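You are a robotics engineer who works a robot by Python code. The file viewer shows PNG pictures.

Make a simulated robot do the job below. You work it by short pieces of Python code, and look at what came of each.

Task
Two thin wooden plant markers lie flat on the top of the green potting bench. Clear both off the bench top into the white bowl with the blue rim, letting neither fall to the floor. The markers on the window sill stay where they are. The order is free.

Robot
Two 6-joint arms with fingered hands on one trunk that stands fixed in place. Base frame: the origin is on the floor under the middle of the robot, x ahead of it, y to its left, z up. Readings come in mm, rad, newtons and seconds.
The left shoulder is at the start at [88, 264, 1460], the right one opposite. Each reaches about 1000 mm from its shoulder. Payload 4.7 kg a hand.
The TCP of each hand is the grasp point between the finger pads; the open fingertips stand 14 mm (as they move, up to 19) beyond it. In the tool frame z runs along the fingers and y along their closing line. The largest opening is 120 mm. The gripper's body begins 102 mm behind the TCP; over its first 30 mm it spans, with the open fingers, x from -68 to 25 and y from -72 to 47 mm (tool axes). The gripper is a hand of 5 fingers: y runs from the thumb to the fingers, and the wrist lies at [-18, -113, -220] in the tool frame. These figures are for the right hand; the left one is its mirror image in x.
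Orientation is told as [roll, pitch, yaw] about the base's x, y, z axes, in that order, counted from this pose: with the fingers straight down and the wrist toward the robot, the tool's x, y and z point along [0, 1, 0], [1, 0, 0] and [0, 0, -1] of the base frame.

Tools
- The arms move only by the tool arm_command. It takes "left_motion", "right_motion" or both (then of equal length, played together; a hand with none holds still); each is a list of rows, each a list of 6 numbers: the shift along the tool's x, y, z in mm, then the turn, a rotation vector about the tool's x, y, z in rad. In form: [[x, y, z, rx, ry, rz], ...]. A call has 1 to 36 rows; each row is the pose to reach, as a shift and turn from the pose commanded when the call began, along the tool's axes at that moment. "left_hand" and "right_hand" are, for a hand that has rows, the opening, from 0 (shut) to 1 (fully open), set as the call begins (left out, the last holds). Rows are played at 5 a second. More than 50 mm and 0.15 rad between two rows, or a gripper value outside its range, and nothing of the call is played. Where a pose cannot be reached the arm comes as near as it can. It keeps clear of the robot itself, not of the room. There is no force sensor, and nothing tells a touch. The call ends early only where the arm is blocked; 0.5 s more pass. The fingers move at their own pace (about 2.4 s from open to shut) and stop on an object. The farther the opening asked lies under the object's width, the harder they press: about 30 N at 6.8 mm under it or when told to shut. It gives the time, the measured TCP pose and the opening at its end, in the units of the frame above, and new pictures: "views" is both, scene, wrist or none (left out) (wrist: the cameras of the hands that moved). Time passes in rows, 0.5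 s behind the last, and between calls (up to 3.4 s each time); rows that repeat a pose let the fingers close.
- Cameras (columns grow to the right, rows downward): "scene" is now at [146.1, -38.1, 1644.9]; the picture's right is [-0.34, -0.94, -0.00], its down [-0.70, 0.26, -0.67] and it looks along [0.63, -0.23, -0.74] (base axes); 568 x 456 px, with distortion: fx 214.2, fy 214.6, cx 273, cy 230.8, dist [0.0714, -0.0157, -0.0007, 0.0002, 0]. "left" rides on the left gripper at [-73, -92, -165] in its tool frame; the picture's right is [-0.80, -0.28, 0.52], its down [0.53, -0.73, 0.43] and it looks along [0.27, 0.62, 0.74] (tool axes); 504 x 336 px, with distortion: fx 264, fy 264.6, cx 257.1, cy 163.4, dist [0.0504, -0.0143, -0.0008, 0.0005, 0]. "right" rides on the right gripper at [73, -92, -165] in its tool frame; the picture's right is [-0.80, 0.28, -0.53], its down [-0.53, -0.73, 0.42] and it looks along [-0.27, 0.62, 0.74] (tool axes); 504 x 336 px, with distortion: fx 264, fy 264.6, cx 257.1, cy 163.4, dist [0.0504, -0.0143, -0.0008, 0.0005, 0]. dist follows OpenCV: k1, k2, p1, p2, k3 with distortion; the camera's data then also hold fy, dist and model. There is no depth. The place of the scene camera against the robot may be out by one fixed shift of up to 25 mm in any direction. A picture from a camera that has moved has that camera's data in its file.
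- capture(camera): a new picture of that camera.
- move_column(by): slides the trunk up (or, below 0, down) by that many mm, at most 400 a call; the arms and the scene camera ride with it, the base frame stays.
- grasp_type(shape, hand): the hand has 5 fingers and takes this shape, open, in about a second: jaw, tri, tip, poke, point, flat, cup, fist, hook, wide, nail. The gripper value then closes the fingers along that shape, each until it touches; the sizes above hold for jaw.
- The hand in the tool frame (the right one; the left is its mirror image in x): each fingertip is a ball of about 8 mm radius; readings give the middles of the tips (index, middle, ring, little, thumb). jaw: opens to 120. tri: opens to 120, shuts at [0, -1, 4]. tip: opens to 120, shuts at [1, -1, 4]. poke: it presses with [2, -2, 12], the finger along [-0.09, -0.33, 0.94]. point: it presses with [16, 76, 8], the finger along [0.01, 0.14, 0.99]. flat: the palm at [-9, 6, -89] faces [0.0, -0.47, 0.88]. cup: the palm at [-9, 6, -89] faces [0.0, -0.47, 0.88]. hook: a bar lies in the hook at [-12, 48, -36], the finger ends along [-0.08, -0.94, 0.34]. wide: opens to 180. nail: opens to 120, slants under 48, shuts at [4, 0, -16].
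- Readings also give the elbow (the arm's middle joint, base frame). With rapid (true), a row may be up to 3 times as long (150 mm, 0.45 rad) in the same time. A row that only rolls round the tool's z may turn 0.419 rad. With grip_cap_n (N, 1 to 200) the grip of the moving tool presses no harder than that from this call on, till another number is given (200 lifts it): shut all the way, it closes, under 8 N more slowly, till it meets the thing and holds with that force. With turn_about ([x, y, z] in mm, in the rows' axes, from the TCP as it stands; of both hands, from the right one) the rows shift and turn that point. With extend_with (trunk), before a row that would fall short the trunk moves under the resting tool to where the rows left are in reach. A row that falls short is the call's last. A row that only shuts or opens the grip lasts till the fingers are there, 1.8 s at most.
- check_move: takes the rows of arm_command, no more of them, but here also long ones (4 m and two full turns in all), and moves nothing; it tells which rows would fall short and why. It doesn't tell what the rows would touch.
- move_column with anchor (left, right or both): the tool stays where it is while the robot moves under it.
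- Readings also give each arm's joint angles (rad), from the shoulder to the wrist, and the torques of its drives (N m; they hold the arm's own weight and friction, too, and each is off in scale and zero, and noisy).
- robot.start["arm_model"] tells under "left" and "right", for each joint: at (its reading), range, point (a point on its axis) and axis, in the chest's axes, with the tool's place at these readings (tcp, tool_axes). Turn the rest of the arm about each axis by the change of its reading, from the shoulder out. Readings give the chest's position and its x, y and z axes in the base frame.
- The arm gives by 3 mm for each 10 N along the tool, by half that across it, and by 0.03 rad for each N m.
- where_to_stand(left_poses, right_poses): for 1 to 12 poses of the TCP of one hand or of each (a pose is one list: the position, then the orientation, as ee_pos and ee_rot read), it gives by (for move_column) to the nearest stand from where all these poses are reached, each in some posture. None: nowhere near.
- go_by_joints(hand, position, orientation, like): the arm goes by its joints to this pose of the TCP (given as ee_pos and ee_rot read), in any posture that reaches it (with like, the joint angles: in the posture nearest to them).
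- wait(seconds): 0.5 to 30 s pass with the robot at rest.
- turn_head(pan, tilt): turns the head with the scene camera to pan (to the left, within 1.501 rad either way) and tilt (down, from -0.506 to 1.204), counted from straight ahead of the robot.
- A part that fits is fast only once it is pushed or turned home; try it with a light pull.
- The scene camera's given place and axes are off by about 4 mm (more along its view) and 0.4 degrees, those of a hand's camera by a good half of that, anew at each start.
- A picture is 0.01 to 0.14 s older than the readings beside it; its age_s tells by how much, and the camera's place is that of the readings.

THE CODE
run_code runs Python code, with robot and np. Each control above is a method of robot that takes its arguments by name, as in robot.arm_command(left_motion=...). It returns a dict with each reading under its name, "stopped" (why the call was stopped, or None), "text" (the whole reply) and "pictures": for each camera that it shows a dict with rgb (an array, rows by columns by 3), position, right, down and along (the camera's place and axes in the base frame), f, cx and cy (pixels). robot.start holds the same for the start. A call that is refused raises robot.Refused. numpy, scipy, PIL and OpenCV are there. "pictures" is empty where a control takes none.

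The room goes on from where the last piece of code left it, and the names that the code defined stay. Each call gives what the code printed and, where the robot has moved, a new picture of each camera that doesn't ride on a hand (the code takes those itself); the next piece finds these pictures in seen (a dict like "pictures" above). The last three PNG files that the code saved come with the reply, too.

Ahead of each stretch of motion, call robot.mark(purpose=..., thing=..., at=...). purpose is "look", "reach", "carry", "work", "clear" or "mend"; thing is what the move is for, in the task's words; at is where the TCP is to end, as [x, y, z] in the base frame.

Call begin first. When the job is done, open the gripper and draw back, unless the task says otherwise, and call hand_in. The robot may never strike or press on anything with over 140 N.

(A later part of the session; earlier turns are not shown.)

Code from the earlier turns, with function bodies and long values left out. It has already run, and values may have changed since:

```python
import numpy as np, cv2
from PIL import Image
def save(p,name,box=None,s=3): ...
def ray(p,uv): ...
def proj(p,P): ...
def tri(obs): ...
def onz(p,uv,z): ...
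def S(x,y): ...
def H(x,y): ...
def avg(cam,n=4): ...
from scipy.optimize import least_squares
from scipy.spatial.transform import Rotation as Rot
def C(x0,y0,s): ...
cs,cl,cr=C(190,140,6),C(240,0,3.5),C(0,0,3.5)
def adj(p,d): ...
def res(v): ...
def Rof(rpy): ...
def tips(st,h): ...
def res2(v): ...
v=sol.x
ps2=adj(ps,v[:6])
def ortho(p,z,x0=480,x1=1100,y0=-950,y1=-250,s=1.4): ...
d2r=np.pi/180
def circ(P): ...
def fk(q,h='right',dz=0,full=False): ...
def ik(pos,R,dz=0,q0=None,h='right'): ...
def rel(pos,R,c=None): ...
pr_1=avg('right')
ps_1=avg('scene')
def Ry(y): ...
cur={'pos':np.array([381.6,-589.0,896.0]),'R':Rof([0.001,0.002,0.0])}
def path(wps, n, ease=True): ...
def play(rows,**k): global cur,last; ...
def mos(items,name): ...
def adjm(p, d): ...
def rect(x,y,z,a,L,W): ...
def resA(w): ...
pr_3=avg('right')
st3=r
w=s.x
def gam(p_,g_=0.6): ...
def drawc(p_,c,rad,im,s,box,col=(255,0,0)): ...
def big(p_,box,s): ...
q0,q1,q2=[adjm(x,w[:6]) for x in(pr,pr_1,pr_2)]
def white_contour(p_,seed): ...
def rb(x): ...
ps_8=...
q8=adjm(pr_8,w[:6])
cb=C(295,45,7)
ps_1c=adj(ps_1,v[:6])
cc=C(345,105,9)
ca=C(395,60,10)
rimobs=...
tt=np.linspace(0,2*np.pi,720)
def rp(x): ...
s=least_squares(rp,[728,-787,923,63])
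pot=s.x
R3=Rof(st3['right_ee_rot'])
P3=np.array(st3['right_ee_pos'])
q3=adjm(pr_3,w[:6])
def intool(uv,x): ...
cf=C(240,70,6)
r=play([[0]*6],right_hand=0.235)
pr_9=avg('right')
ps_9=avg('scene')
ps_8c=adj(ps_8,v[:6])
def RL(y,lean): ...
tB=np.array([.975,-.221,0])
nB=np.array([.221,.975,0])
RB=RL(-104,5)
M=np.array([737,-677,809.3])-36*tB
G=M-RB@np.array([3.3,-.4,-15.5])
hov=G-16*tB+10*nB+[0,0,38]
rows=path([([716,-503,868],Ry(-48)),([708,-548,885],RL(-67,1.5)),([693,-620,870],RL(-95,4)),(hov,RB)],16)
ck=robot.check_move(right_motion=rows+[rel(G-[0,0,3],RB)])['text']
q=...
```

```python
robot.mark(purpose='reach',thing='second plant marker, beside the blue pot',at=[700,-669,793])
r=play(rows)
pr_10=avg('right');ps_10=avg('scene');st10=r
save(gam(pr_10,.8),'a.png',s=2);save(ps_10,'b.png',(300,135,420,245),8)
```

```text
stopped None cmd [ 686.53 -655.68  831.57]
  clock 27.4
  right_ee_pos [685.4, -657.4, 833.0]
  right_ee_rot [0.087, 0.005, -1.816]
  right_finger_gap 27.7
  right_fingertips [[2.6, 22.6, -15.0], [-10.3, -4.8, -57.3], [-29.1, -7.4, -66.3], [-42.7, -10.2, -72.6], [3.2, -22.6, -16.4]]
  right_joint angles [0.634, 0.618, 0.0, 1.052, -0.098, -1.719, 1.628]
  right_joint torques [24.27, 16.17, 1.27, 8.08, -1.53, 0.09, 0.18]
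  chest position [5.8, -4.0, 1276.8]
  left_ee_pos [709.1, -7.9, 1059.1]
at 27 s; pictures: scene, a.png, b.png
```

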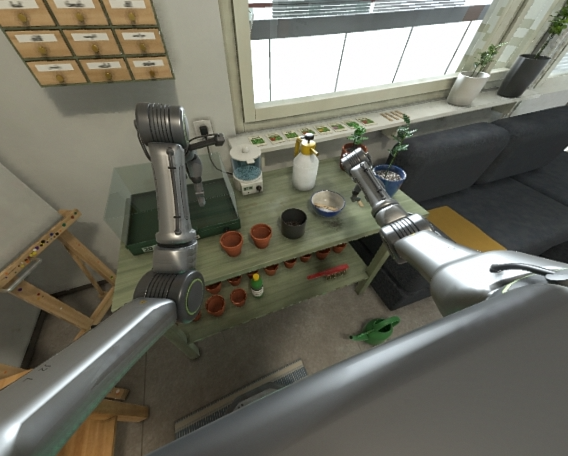

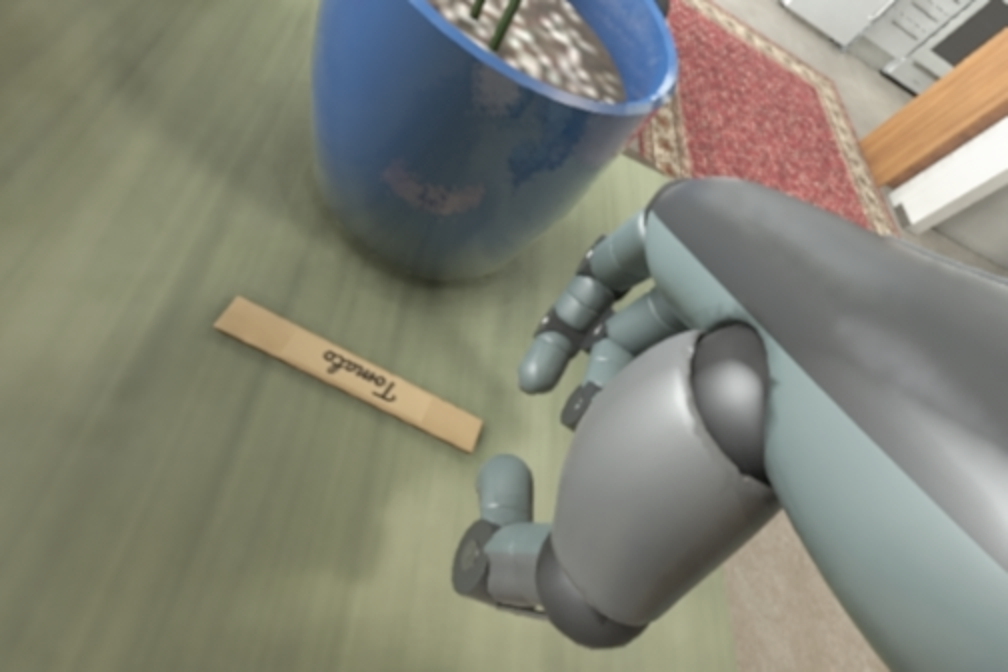

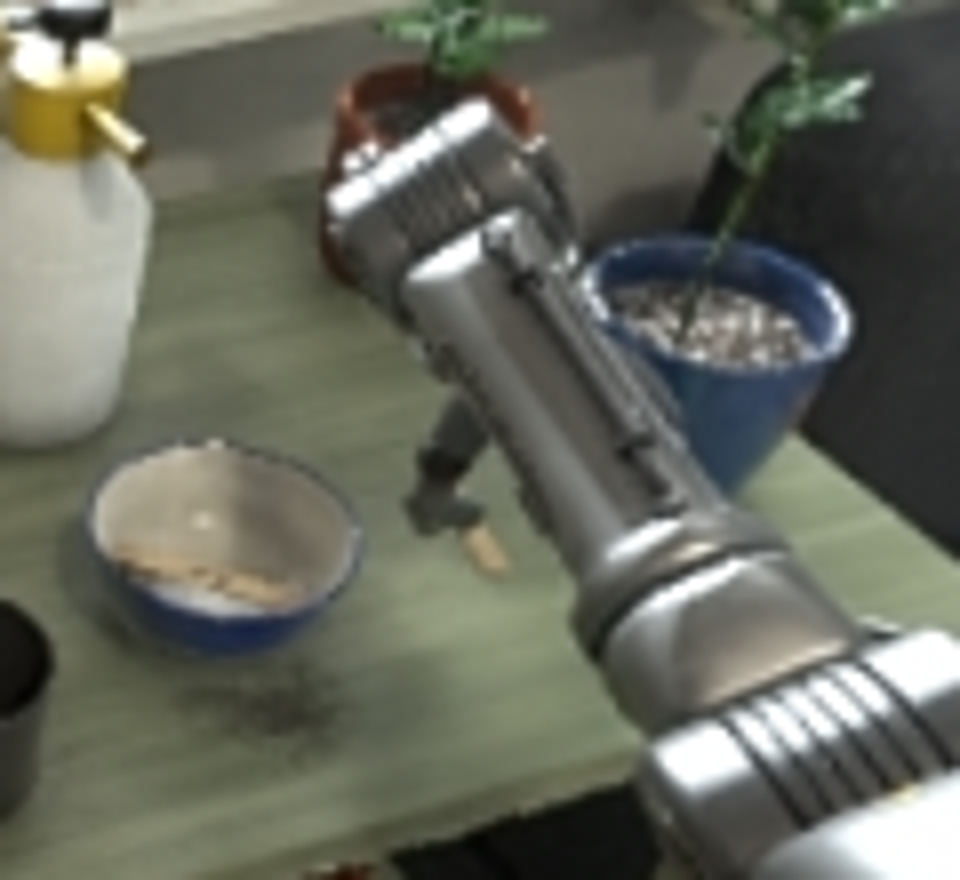

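```python
q10=adjm(pr_10,w[:6])
for z in(803,804.7):
    K4=np.array([onz(q10,H(*u),z) for u in[(238,295),(213,325),(472,452),(484,422)]])
    ax=(K4[0]+K4[1]-K4[2]-K4[3])/2
    print(K4,K4.mean(0),np.linalg.norm(ax),np.degrees(np.arctan2(ax[1],ax[0])),np.linalg.norm(K4[0]-K4[1]),np.linalg.norm(K4[2]-K4[3]))
im=big(pr_10,(100,0,400,280),4);bx=np.array((100,0,400,280))
drawc(q10,pot[:3],pot[3],im,4,bx,(255,0,0));drawc(q10,pot[:3],65,im,4,bx,(255,255,0))
drawc(q10,[pot[0],pot[1],801.3],50,im,4,bx,(0,255,0));drawc(q10,[pot[0],pot[1],847],58,im,4,bx,(255,0,255))
Image.fromarray(im).save('a.png')
# radius by silhouette rays: horizontal distance of the tangent ray from the pot's axis
for u in[(322,5),(314,60),(314,120),(317,165),(325,200),(640,128),(600,175),(560,218),(520,252)]:
    o,d=ray(q10,H(*u));t=((pot[:2]-o[:2])@d[:2])/(d[:2]@d[:2]);P_=o+t*d;print(u,'z',P_[2].round(),'r',np.linalg.norm(P_[:2]-pot[:2]).round(1))
R3=Rof(st10['right_ee_rot']);P3=np.array(st10['right_ee_pos']);q3=q10
for nm,u in(('tip',(537,372)),('DIP',(562,328)),('PIP',(603,268)),('thumbIP',(480,560))):
    print(nm,[intool(H(*u),x) for x in(3,6,9,12)])
```

```text
[[ 791.3  -699.59  803.  ]
 [ 794.8  -684.26  803.  ]
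 [ 686.79 -659.22  803.  ]
 [ 682.86 -673.69  803.  ]] [ 738.94 -679.19  803.  ] 111.18179505086626 -13.242502231567434 15.723707739977534 14.995472488088835
[[ 791.07 -698.6   804.7 ]
 [ 794.53 -683.4   804.7 ]
 [ 687.43 -658.57  804.7 ]
 [ 683.53 -672.92  804.7 ]] [ 739.14 -678.38  804.7 ] 110.2484366580202 -13.242502231567467 15.59170902041157 14.869587219776303
(322, 5) z 881.0 r 63.3
(314, 60) z 858.0 r 62.7
(314, 120) z 829.0 r 58.5
(317, 165) z 802.0 r 53.4
(325, 200) z 777.0 r 45.9
(640, 128) z 907.0 r 62.7
(600, 175) z 881.0 r 62.5
(560, 218) z 851.0 r 61.0
(520, 252) z 817.0 r 56.4
tip [array([  3.  ,  20.76, -15.97]), array([  6.  ,  15.83, -22.52]), array([  9.  ,  10.9 , -29.08]), array([ 12.  ,   5.96, -35.63])]
DIP [array([  3.  ,  37.91, -25.42]), array([  6.  ,  32.23, -31.56]), array([  9.  ,  26.55, -37.7 ]), array([ 12.  ,  20.88, -43.84])]
PIP [array([  3.  ,  58.29, -44.08]), array([  6.  ,  51.72, -49.41]), array([  9.  ,  45.16, -54.74]), array([ 12.  ,  38.59, -60.07])]
thumbIP [array([  3.  , -49.39, -18.26]), array([  6.  , -51.27, -24.71]), array([  9.  , -53.15, -31.17]), array([ 12.  , -55.02, -37.62])]
at 27 s; pictures: a.png
```

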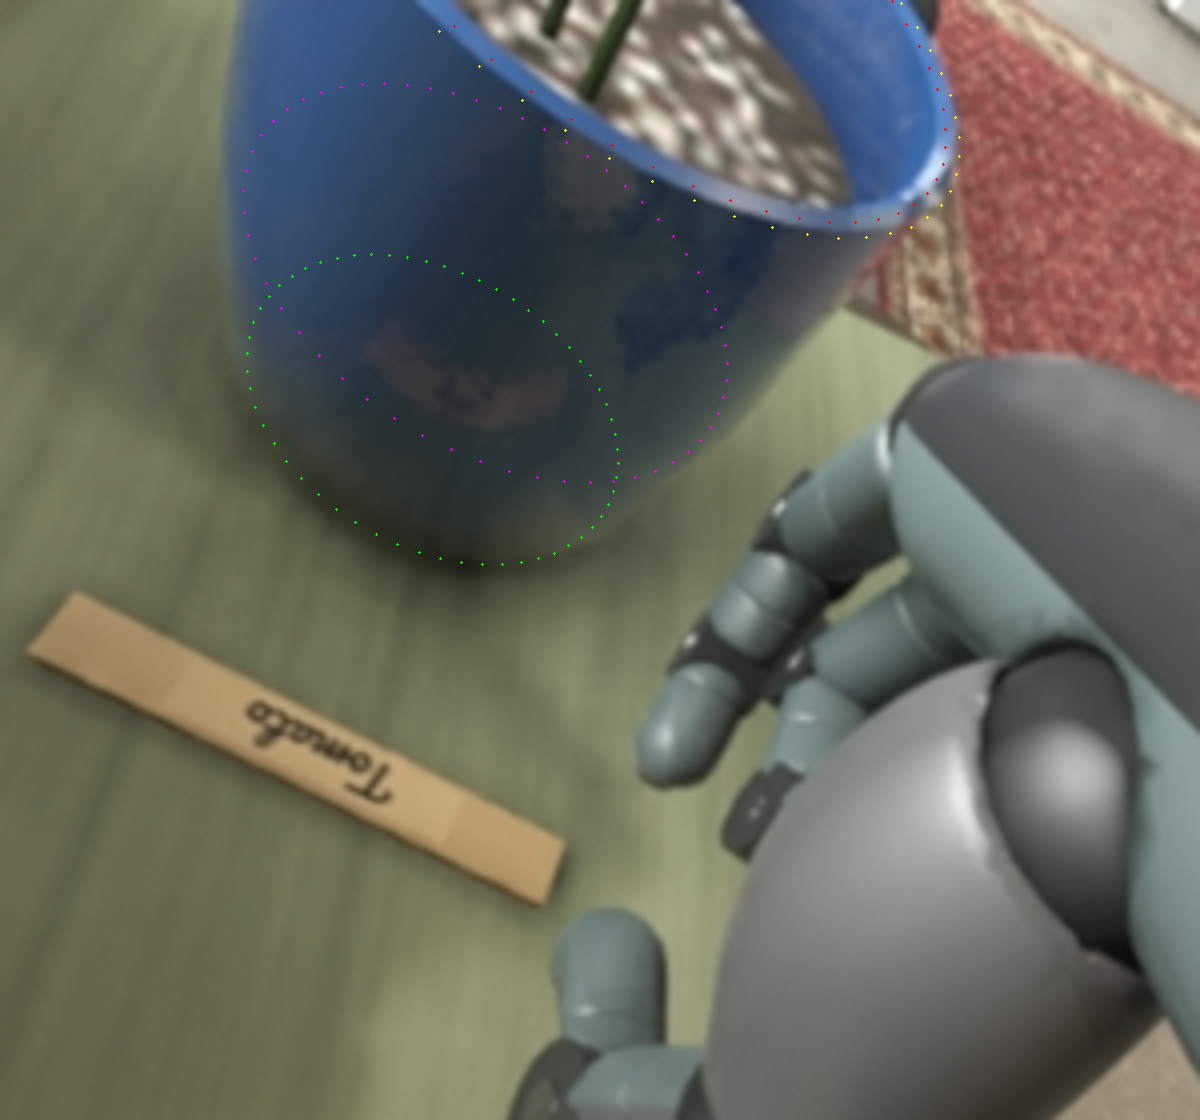

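```python
a=-13.2*d2r;tB=np.array([np.cos(a),np.sin(a),0]);nB=np.array([-np.sin(a),np.cos(a),0])
M=np.array([739.1,-678.4,805.6])-37*tB
G=M-RB@np.array([2.9,0,-15.7])+[0.8,0.8,0];print(G)
offs=[(-13,8.5,35),(-8,5,26),(-3.5,2,17),(-1,.5,10),(0,0,5.5),(0,0,2.5),(0,0,0)]
rows=[rel(G+tB*x+nB*y+[0,0,z],RB) for x,y,z in offs]
r=play(rows)
pr_11=avg('right');st11=r
save(gam(pr_11,.8),'a.png',(60,60,370,310),3.5)
print(tips(r,'right')[[0,4]])
```

```text
[ 702.4  -668.78  789.71]
stopped None cmd [ 702.4  -668.78  789.71]
  clock 29.0
  right_ee_pos [701.8, -667.2, 793.3]
  right_ee_rot [0.088, 0.003, -1.814]
  right_finger_gap 27.9
  right_fingertips [[2.9, 21.9, -14.8], [-10.3, -4.8, -57.3], [-29.1, -7.4, -66.3], [-42.7, -10.2, -72.6], [3.2, -22.6, -16.4]]
  right_joint angles [0.695, 0.588, 0.0, 0.82, -0.133, -1.545, 1.651]
  right_joint torques [23.44, 13.9, 1.14, 6.15, -1.12, -0.11, 0.16]
  chest position [6.3, -2.3, 1276.5]
  left_ee_pos [708.8, -7.5, 1059.3]
[[ 698.06 -688.88  808.23]
 [ 708.93 -645.73  809.99]]
at 29 s; pictures: scene, a.png
```

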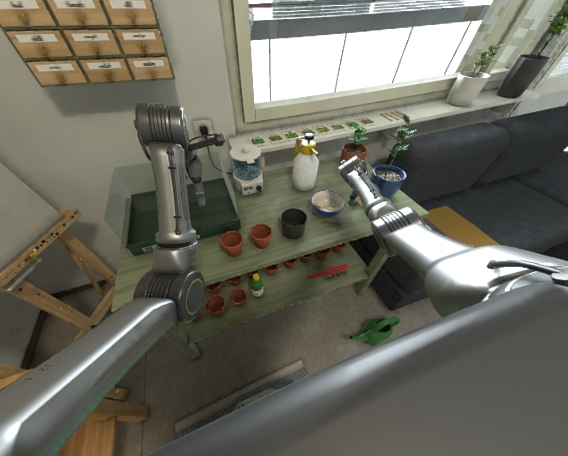

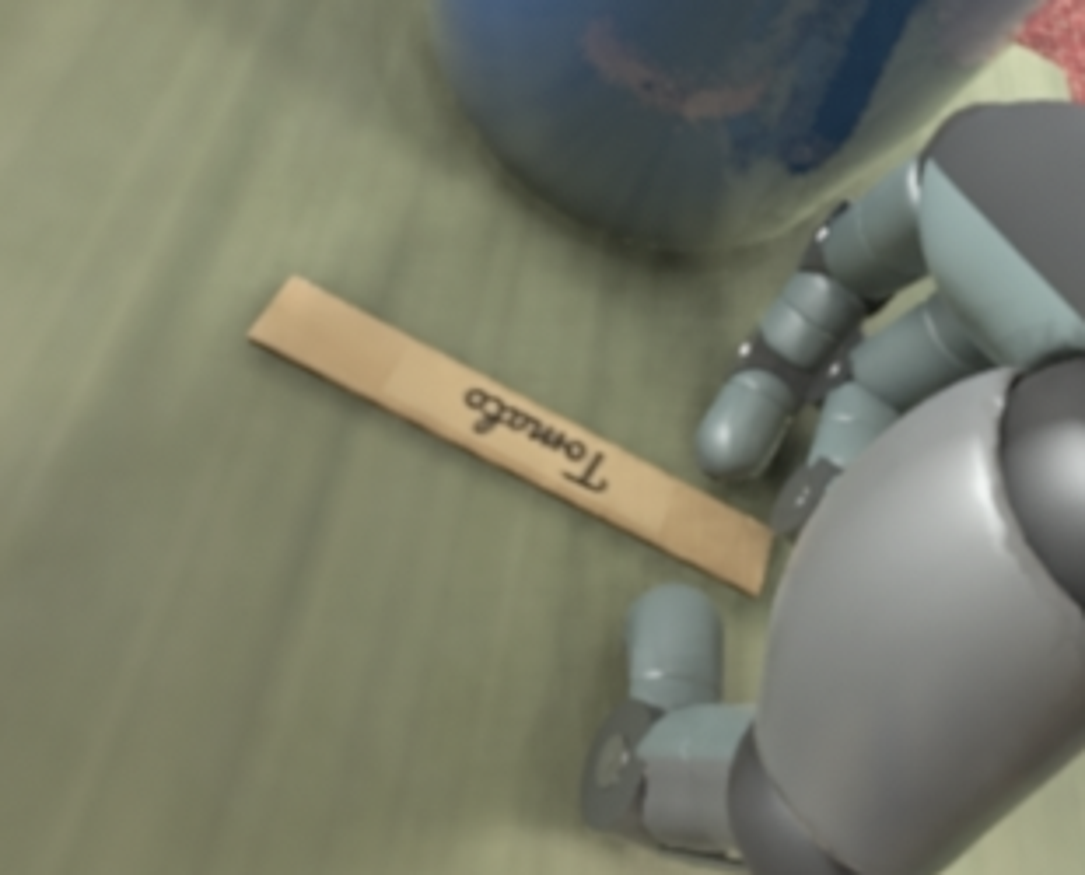

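```python
r=play([rel(G-[0,0,0.6],RB)]*3,right_hand=0,grip_cap_n=5)
pr_12=avg('right');st12=r
save(gam(pr_12,.8),'a.png',(60,60,370,310),3.5)
print(tips(r,'right')[[0,4]])
```

```text
stopped None cmd [ 702.4  -668.78  789.11]
  clock 30.2
  right_ee_pos [702.0, -668.6, 793.3]
  right_ee_rot [0.091, 0.002, -1.816]
  right_finger_gap 11.6
  right_fingertips [[3.9, 12.8, -15.5], [-10.3, -4.8, -57.3], [-29.1, -7.4, -66.3], [-42.7, -10.2, -72.6], [3.4, -16.1, -16.8]]
  right_joint angles [0.696, 0.588, 0.0, 0.815, -0.134, -1.539, 1.653]
  right_joint torques [22.38, 12.21, 1.0, 6.02, -0.3, -0.16, 0.02]
  chest position [5.8, -2.1, 1276.5]
  left_ee_pos [708.7, -7.7, 1059.3]
[[ 701.29 -681.65  809.06]
 [ 707.7  -653.47  810.37]]
at 30 s; pictures: scene, a.png
```

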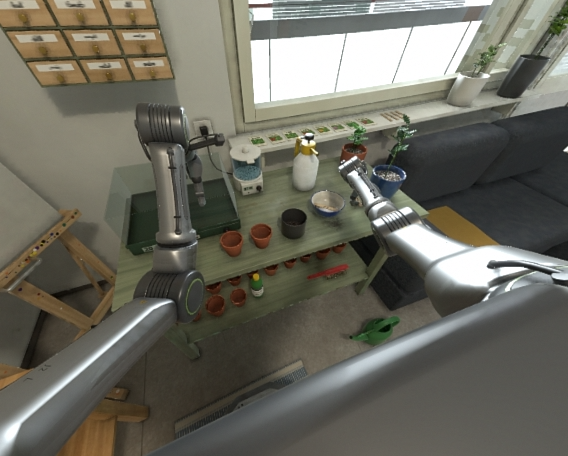

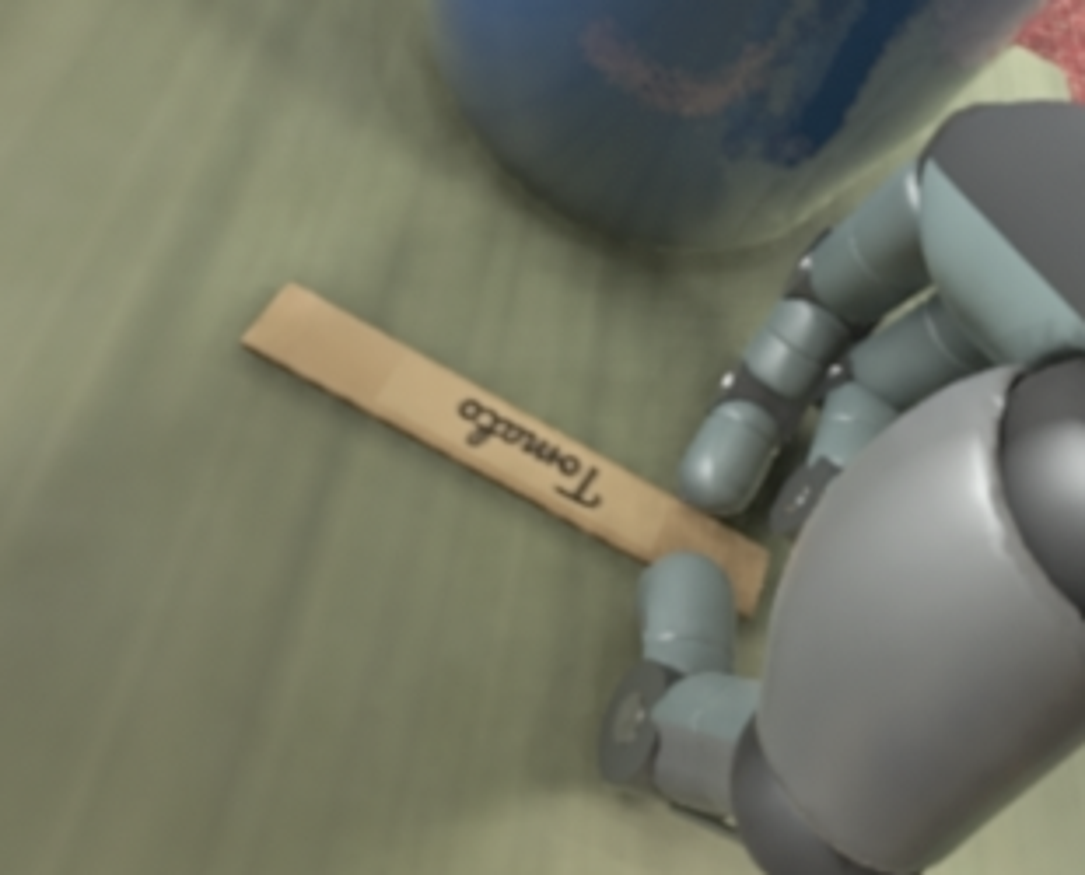

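```python
robot.mark(purpose='carry',thing='second plant marker to the white bowl with the blue rim',at=[684,-512,842])
r=play([rel(G+nB*y+[0,0,z],RB) for y,z in((0,4),(0,12),(1.5,20),(4,28))])
pr_13=avg('right');st13=r;ps_13=avg('scene')
save(gam(pr_13,.8),'a.png',(60,60,370,310),3.5);save(ps_13,'b.png',(300,135,420,245),8)
```

```text
stopped None cmd [ 703.32 -664.89  817.71]
  clock 31.6
  right_ee_pos [702.6, -664.5, 819.8]
  right_ee_rot [0.086, 0.003, -1.814]
  right_finger_gap 7.9
  right_fingertips [[5.8, 9.1, -16.0], [-9.4, -3.6, -67.9], [-30.6, -5.2, -76.1], [-42.8, -6.5, -82.8], [3.2, -12.6, -18.3]]
  right_joint angles [0.689, 0.604, 0.0, 0.906, -0.119, -1.625, 1.632]
  right_joint torques [25.22, 16.11, 1.21, 7.75, -1.3, 0.06, 0.14]
  chest position [6.6, -2.8, 1276.4]
  left_ee_pos [709.1, -7.9, 1059.1]
at 32 s; pictures: scene, a.png, b.png
```

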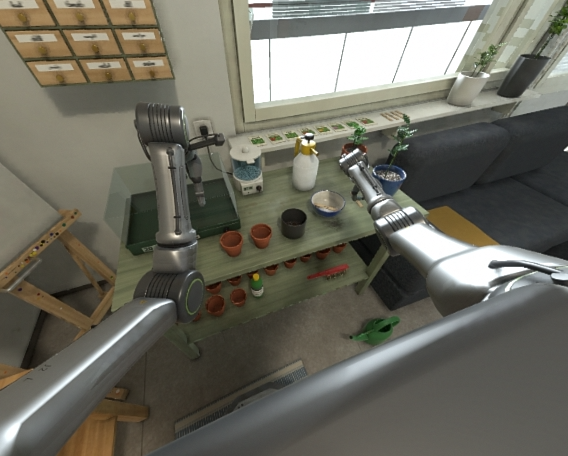

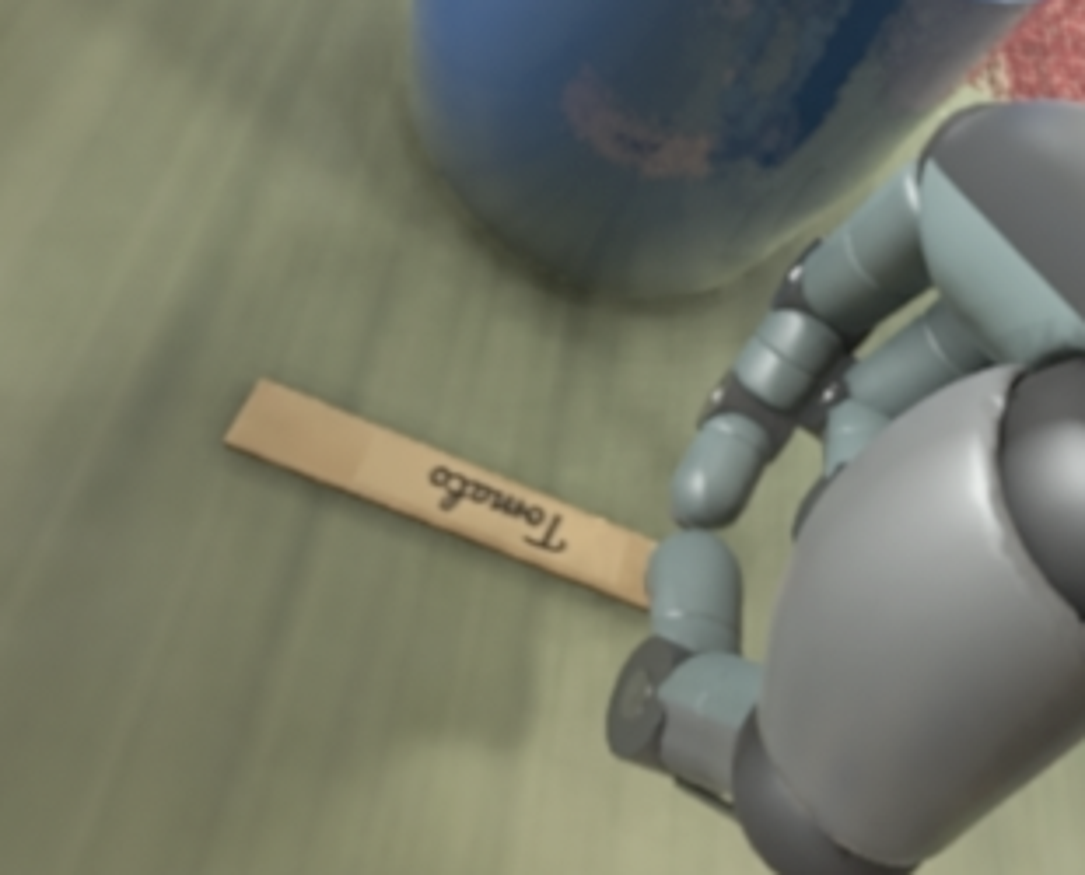

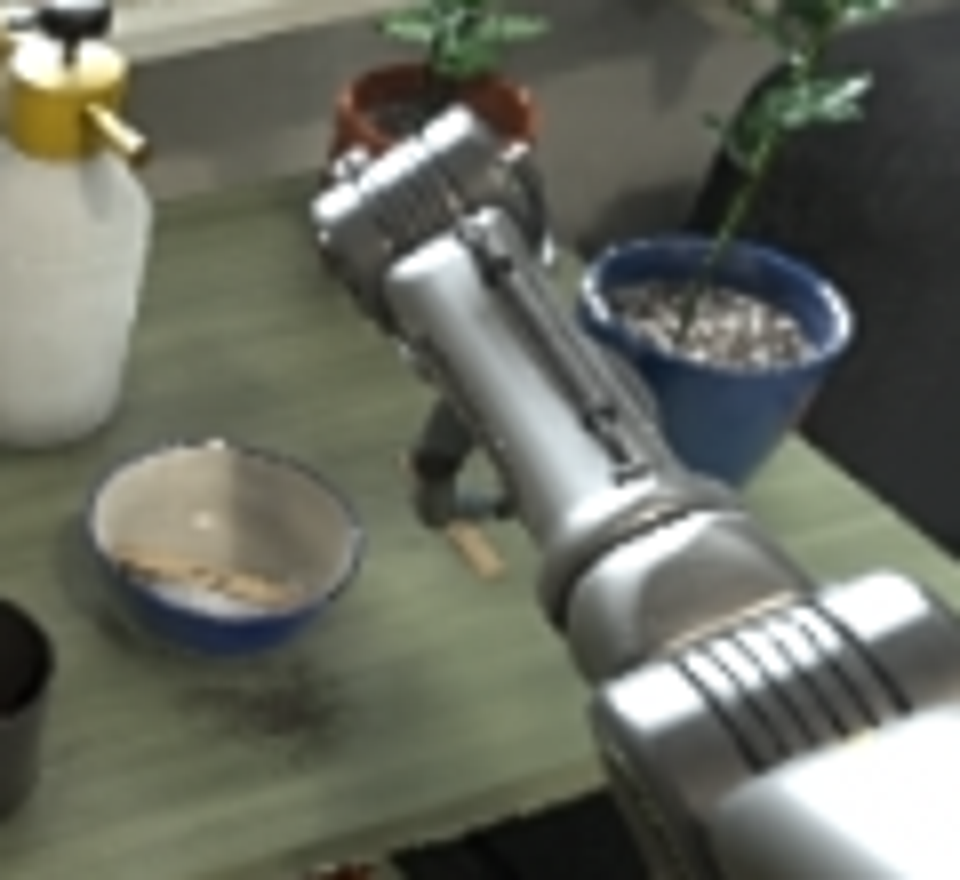

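```python
q13=adjm(pr_13,w[:6]);ce=C(60,60,3.5)
save(pr_13,'a.png',(110,155,290,255),6)
K=np.array([onz(q13,ce(*u),804.7) for u in[(262,377),(223,440),(650,610),(660,543)]]);print(K)
e1=K[0]-K[3];e2=K[1]-K[2];ang=np.mean([np.arctan2(e[1],e[0]) for e in(e1,e2)]);print(ang/d2r)
tB=np.array([np.cos(ang),np.sin(ang),0]);nB=np.array([-np.sin(ang),np.cos(ang),0])
cB=(K[0]+K[1])/2-55*tB;print('centre',cB)
def clear(M,R,verbose=False):
    G_=M-R@np.array([3,0,-15.7]);o=[]
    for P_,rad in(((9,47,-54),10),((12,38,-96),14),((5,35,-29),9),((-10,38,-55),11)):
        Q=G_+R@np.array(P_);pr_=np.interp(Q[2],[801,820,850,880,923],[50,57,61.5,63,65])
        o.append(np.linalg.norm(Q[:2]-pot[:2])-rad-pr_)
    return np.round(o,1)
for s_ in(0,10,20,30,37):
    M_=cB-s_*tB;M_[2]=809
    print(s_,M_,clear(M_,Ry(ang/d2r-90)))
```

```text
[[ 792.83 -686.21  804.7 ]
 [ 795.26 -670.74  804.7 ]
 [ 701.48 -656.17  804.7 ]
 [ 700.53 -672.25  804.7 ]]
-8.713567565188479
centre [ 739.68 -670.14  804.7 ]
0 [ 739.68 -670.14  809.  ] [-0.7  2.  16.3  9.9]
10 [ 729.79 -668.63  809.  ] [ 0.3  2.5 17.6 13. ]
20 [ 719.91 -667.11  809.  ] [ 2.6  4.2 20.  17.1]
30 [ 710.02 -665.6   809.  ] [ 6.2  7.1 23.6 22.1]
37 [ 703.1  -664.54  809.  ] [ 9.4  9.7 26.6 26.1]
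at 32 s; pictures: a.png
```

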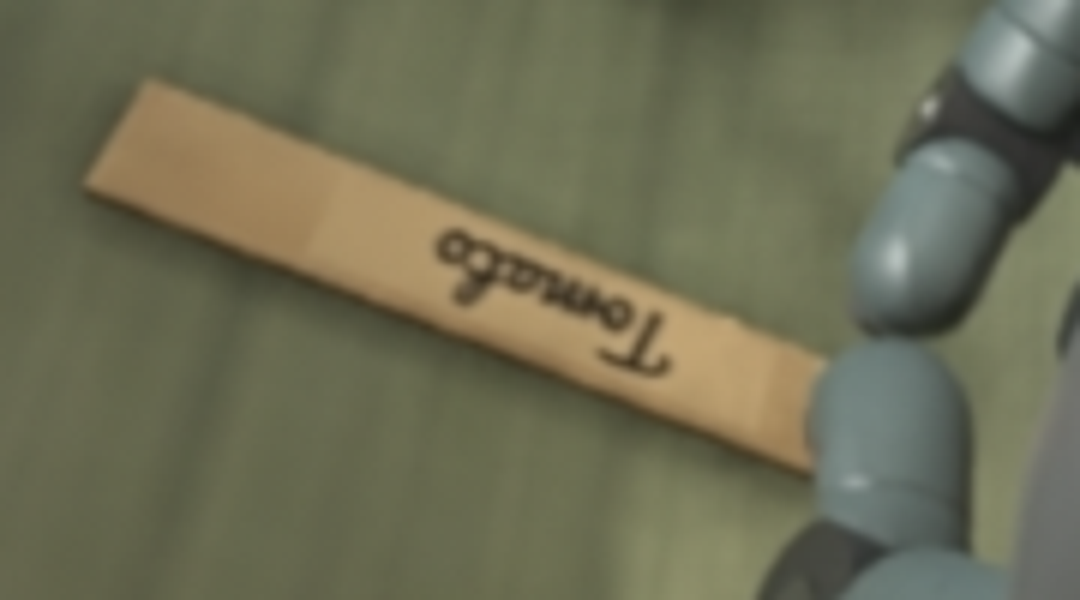

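```python
RU=Ry(ang/d2r-90)
M1=cB-36*tB;M1[2]=805.8
G1=M1-RU@np.array([3,-1,-15.7])+[0.7,0,0];print(G1,clear(M1+[0,0,3],RU))
robot.mark(purpose='mend',thing='second plant marker: slide it clear of the blue pot after it slipped',at=list(np.round(G1-35*tB+6*nB+[0,0,4])))
def mix(R0,R1,f): return R0@Rot.from_rotvec(f*Rot.from_matrix(R0.T@R1).as_rotvec()).as_matrix()
R0=cur['R']
rows=[rel(G1+[0,0,z],mix(R0,RU,f)) for z,f in((25,.3),(19,.65),(12,.92),(6,1),(2.5,1),(0,1))]
ck=robot.check_move(right_motion=rows)['text'];print(ck)
if 'every row is in reach' in ck:
    r=play(rows,right_hand=0.235)
    pr_14=avg('right');st14=r
    save(gam(pr_14,.8),'a.png',(60,60,370,310),3.5)
    print(tips(r,'right')[[0,4]])
```

```text
[ 701.68 -665.22  790.1 ] [ 8.9  9.3 26.1 25.5]
every row is in reach
right fingertips at the last pose, as now bent (base frame): [[704.0, -673.0, 806.0], [691.0, -659.0, 856.0], [672.0, -653.0, 865.0], [659.0, -650.0, 872.0], [705.0, -653.0, 809.0]]
stopped None cmd [ 701.68 -665.22  790.1 ]
  clock 33.3
  right_ee_pos [699.2, -665.6, 792.9]
  right_ee_rot [0.004, 0.001, -1.723]
  right_finger_gap 29.4
  right_fingertips [[2.2, 21.9, -15.7], [-9.6, -3.9, -55.7], [-30.2, -7.7, -65.9], [-42.7, -10.0, -74.0], [3.0, -23.4, -16.8]]
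  right_joint angles [0.716, 0.586, 0.0, 0.785, -0.134, -1.539, 1.524]
  right_joint torques [24.5, 14.04, 1.2, 6.74, -1.08, 0.08, 0.23]
  chest position [6.3, -2.4, 1276.5]
  left_ee_pos [708.7, -7.7, 1059.4]
[[ 697.99 -687.59  808.59]
 [ 705.64 -642.93  809.74]]
at 33 s; pictures: scene, a.png
```

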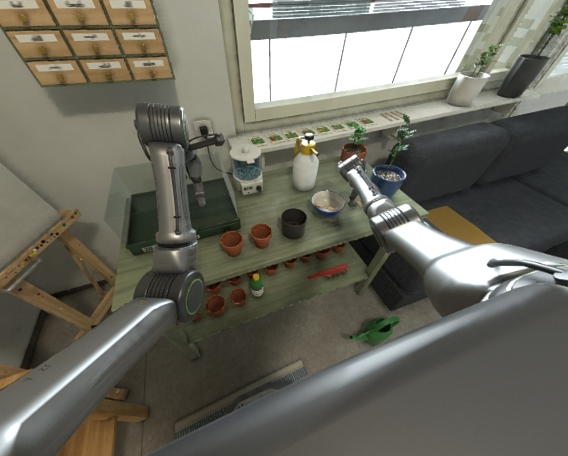

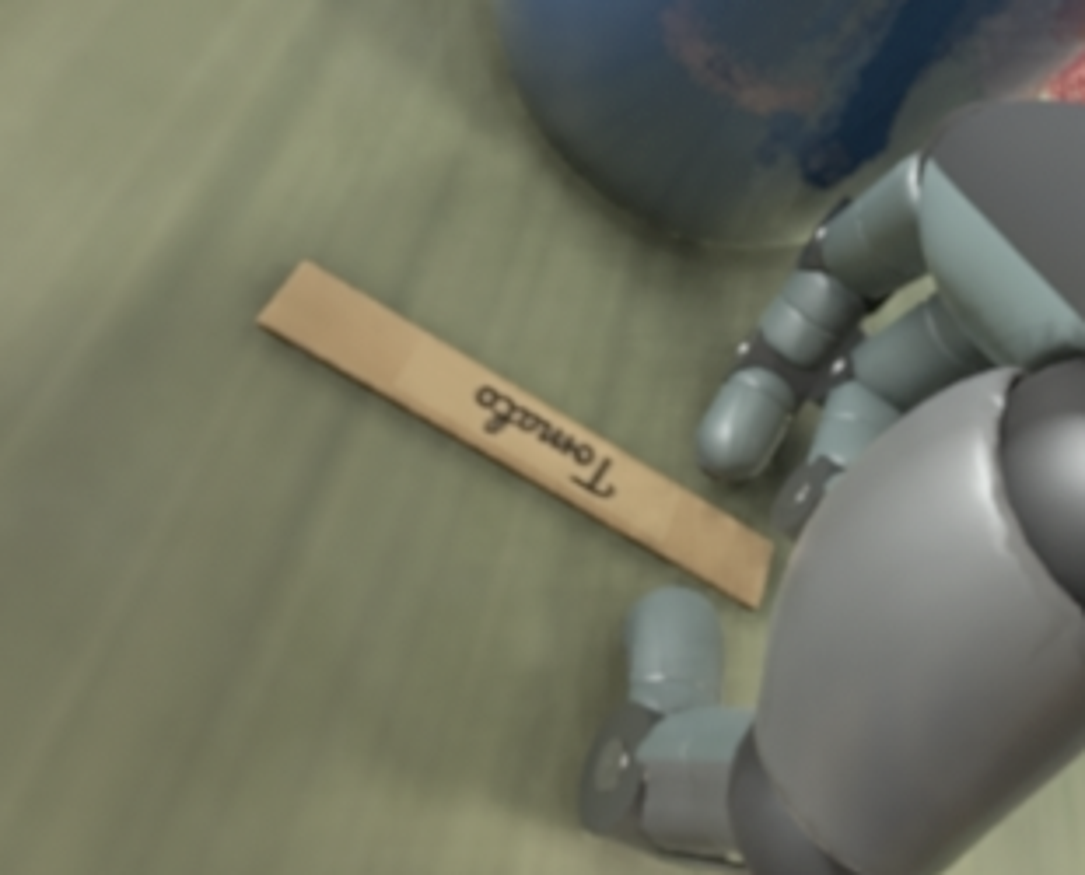

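```python
D=-36*tB+6*nB
rows=[rel(G1,RU)]*4+[rel(G1+D*f+[0,0,z],RU) for f,z in((.08,1.8),(.3,2),(.6,2),(.87,2),(1,2))]
r=play(rows,right_hand=0,grip_cap_n=5)
pr_15=avg('right');st15=r
save(gam(pr_15,.8),'a.png',(60,60,370,310),3.5)
print(tips(r,'right')[[0,4]])
```

```text
stopped None cmd [ 667.   -653.84  792.1 ]
  clock 35.7
  right_ee_pos [666.6, -653.7, 793.0]
  right_ee_rot [0.004, 0.001, -1.723]
  right_finger_gap 9.4
  right_fingertips [[4.1, 11.9, -15.4], [-9.9, -4.9, -67.2], [-30.5, -7.2, -74.9], [-43.2, -7.8, -81.6], [3.1, -17.3, -15.8]]
  right_joint angles [0.592, 0.597, 0.0, 1.03, -0.105, -1.667, 1.531]
  right_joint torques [22.89, 14.98, 1.5, 6.67, -0.96, -0.2, 0.07]
  chest position [6.3, -2.6, 1276.5]
  left_ee_pos [709.1, -7.7, 1059.2]
[[ 668.79 -666.09  808.4 ]
 [ 672.22 -637.08  808.83]]
at 36 s; pictures: scene, a.png
```

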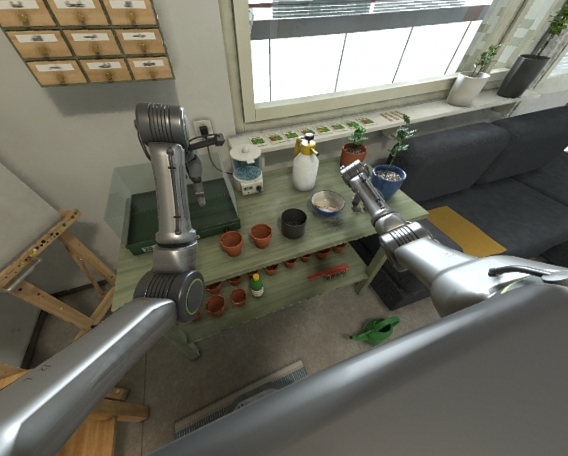

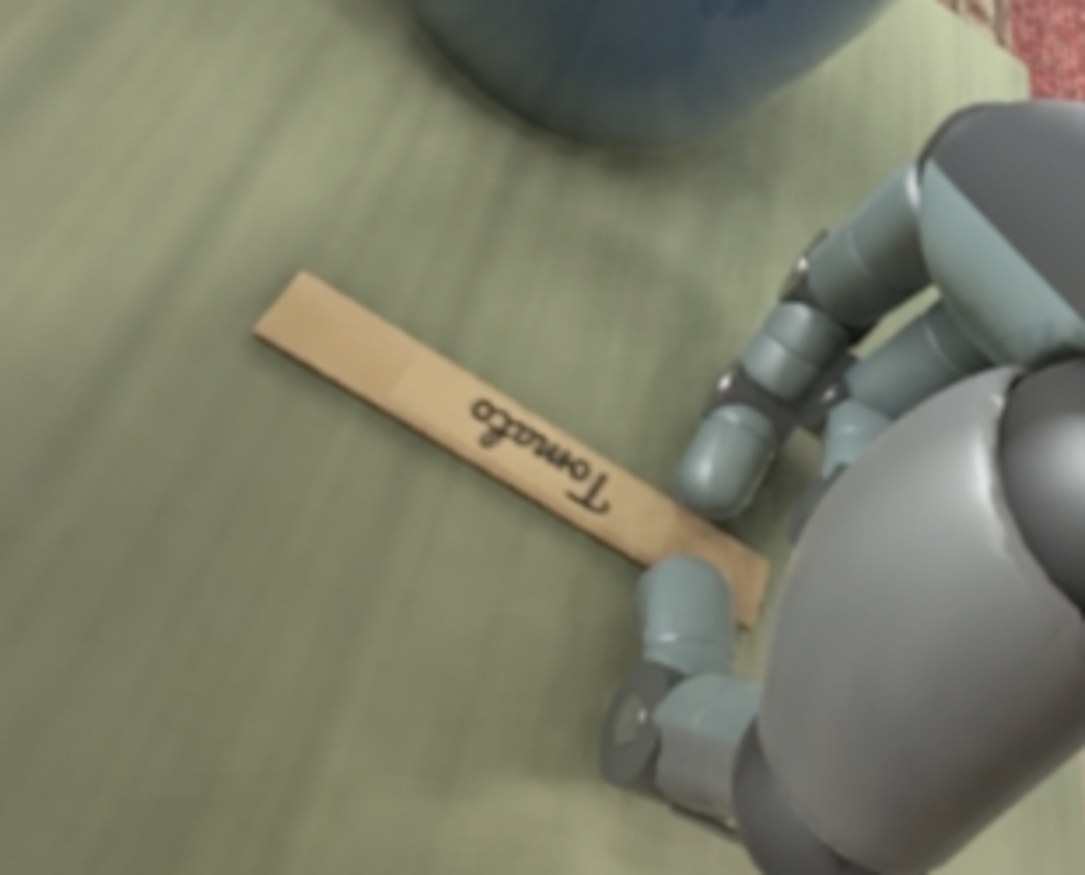

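```python
q15=adjm(pr_15,w[:6])
K=np.array([onz(q15,ce(*u),804.7) for u in[(303,269),(251,331),(750,629),(770,564)]]);print(K)
ax=(K[0]+K[1]-K[2]-K[3])/2;ang=np.arctan2(ax[1],ax[0]);cB=K.mean(0);print(cB,ang/d2r,np.linalg.norm(ax))
tB=np.array([np.cos(ang),np.sin(ang),0]);nB=np.array([-np.sin(ang),np.cos(ang),0])
RU2=Ry(ang/d2r-90)
M2=cB.copy();M2[2]=805.4
G2=M2-RU2@np.array([3,-1,-15.7])+[1.5,0,0];print(G2,clear(M2+[0,0,3],RU2))
P0=cur['pos'].copy();R0=cur['R']
robot.mark(purpose='mend',thing='second plant marker: grip it anew by its middle',at=list(np.round(G2+[0,0,3])))
def at(f,z): 
    P_=P0+(G2-P0)*f;P_[2]=z;return rel(P_,mix(R0,RU2,f))
rows=[at(0,792.1),at(0,792.5),at(.08,795.5),at(.35,797),at(.7,797),at(.93,795.5),at(1,792.3),at(1,G2[2])]
r=play(rows,right_hand=0.235)
pr_16=avg('right');st16=r
save(gam(pr_16,.8),'a.png',(60,60,370,310),3.5)
print(tips(r,'right')[[0,4]])
```

```text
[[ 757.38 -674.2   804.7 ]
 [ 760.04 -658.4   804.7 ]
 [ 652.36 -639.83  804.7 ]
 [ 649.36 -654.96  804.7 ]]
[ 704.79 -656.85  804.7 ] -9.943135213069104 109.49365660927137
[ 703.16 -657.31  789.7 ] [16.5 16.9 33.8 33. ]
stopped None cmd [ 703.16 -657.31  789.7 ]
  clock 38.7
  right_ee_pos [702.5, -656.1, 793.3]
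  right_ee_rot [0.005, -0.002, -1.747]
  right_finger_gap 29.1
  right_fingertips [[3.4, 21.5, -16.2], [-10.3, -4.8, -55.4], [-28.0, -8.1, -66.3], [-42.9, -9.4, -73.5], [2.2, -24.0, -16.6]]
  right_joint angles [0.73, 0.574, 0.0, 0.77, -0.15, -1.553, 1.552]
  right_joint torques [24.25, 13.6, 0.89, 7.03, -1.09, 0.24, 0.21]
  chest position [6.1, -2.3, 1276.5]
  left_ee_pos [708.7, -7.7, 1059.1]
[[ 702.   -677.82  809.56]
 [ 708.8  -632.81  809.86]]
at 39 s; pictures: scene, a.png
```

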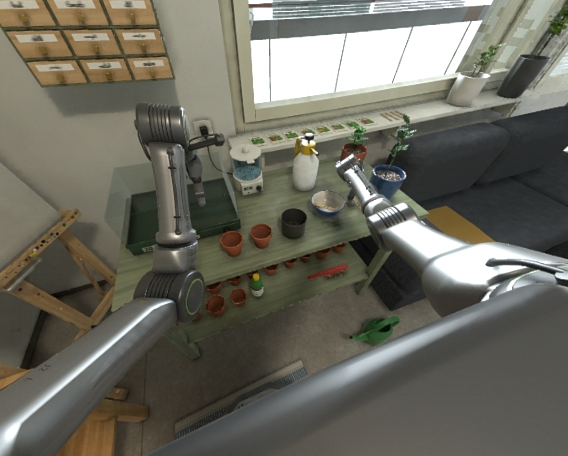

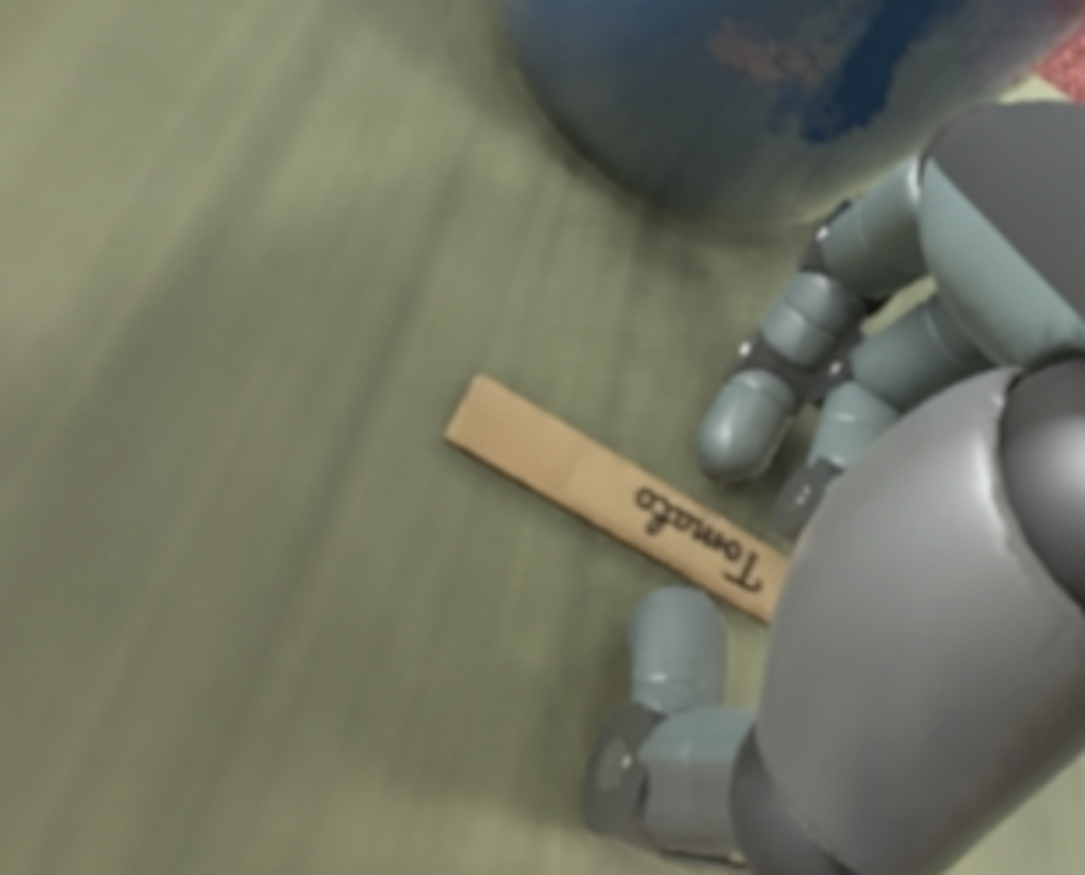

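```python
r=play([[0]*6]*3,right_hand=0,grip_cap_n=5)
robot.mark(purpose='carry',thing='second plant marker to the white bowl with the blue rim',at=[716,-499,838])
r=play([[0,0,-z,0,0,0] for z in(0,4,12,20,28)])
pr_17=avg('right');st17=r
save(gam(pr_17,.8),'a.png',(60,60,370,310),3.5)
```

```text
stopped None cmd [ 703.16 -657.31  789.7 ]
  clock 40.5
  right_ee_pos [703.4, -657.9, 793.5]
  right_ee_rot [0.009, -0.002, -1.746]
  right_finger_gap 10.4
  right_fingertips [[3.9, 12.2, -14.9], [-9.5, -5.0, -61.8], [-29.1, -7.5, -72.2], [-43.6, -8.7, -78.1], [2.4, -16.4, -16.5]]
  right_joint angles [0.731, 0.574, 0.0, 0.766, -0.15, -1.55, 1.552]
  right_joint torques [24.74, 12.78, 0.97, 6.91, -0.56, 0.07, 0.07]
  chest position [6.0, -2.4, 1276.5]
  left_ee_pos [708.8, -7.6, 1059.3]
stopped None cmd [ 703.16 -657.31  817.7 ]
  clock 42.6
  right_ee_pos [702.0, -656.2, 818.5]
  right_ee_rot [0.003, 0.002, -1.745]
  right_finger_gap 9.4
  right_fingertips [[3.9, 12.2, -14.9], [-10.1, -4.8, -66.5], [-28.8, -7.0, -75.9], [-44.4, -6.8, -82.2], [2.7, -15.0, -16.8]]
  right_joint angles [0.721, 0.593, 0.0, 0.859, -0.133, -1.634, 1.527]
  right_joint torques [25.68, 15.27, 1.32, 8.11, -1.38, -0.04, 0.2]
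  chest position [6.7, -2.8, 1276.4]
  left_ee_pos [709.1, -8.0, 1059.1]
at 43 s; pictures: scene, a.png
```

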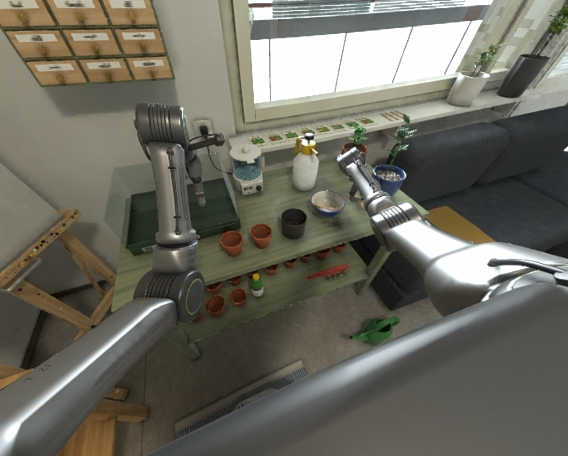

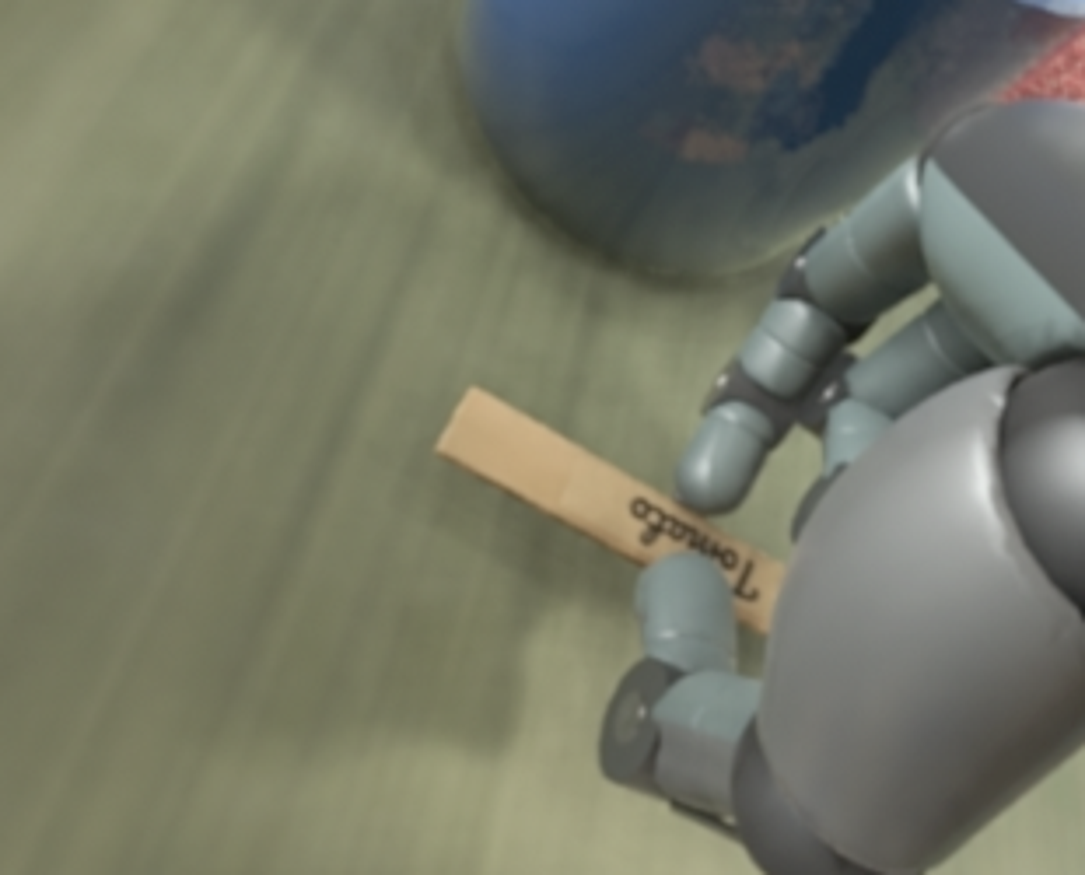

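```python
Re=Ry(-62)
E=np.array([717.5,-497,0])-Re@np.array([3,-1.5,0])+[1.5,0,0];E[2]=837;print(E)
rows=path([([702,-643,858],Ry(-96)),([706,-580,884],Ry(-80)),([E[0]-2,E[1]-8,874],Ry(-64)),([E[0],E[1],855],Re),(E,Re)],16)
ck=robot.check_move(right_motion=rows)['text'];print(ck)
if 'every row is in reach' in ck:
    r=play(rows)
    pr_18=avg('right');ps_18=avg('scene');st18=r
    save(gam(pr_18,.8),'a.png',(140,90,370,336),4);save(ps_18,'b.png',(295,175,365,235),12)
```

```text
[ 717.06 -499.73  837.  ]
every row is in reach
right fingertips at the last pose, as now bent (base frame): [[725.0, -508.0, 853.0], [705.0, -500.0, 905.0], [687.0, -507.0, 914.0], [673.0, -513.0, 920.0], [711.0, -483.0, 854.0]]
stopped None cmd [ 717.06 -499.73  837.  ]
  clock 46.3
  right_ee_pos [715.4, -499.9, 838.3]
  right_ee_rot [0.004, -0.001, -1.089]
  right_finger_gap 9.4
  right_fingertips [[3.9, 12.2, -14.9], [-10.1, -4.8, -66.5], [-28.8, -7.0, -75.9], [-44.4, -6.8, -82.2], [2.7, -15.0, -16.8]]
  right_joint angles [0.546, 0.438, 0.0, 1.422, -0.145, -1.66, 1.045]
  right_joint torques [22.85, 10.54, 1.18, 8.77, -1.3, 0.65, 0.2]
  chest position [6.5, -2.3, 1276.4]
  left_ee_pos [709.0, -7.9, 1059.1]
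at 46 s; pictures: scene, a.png, b.png
```

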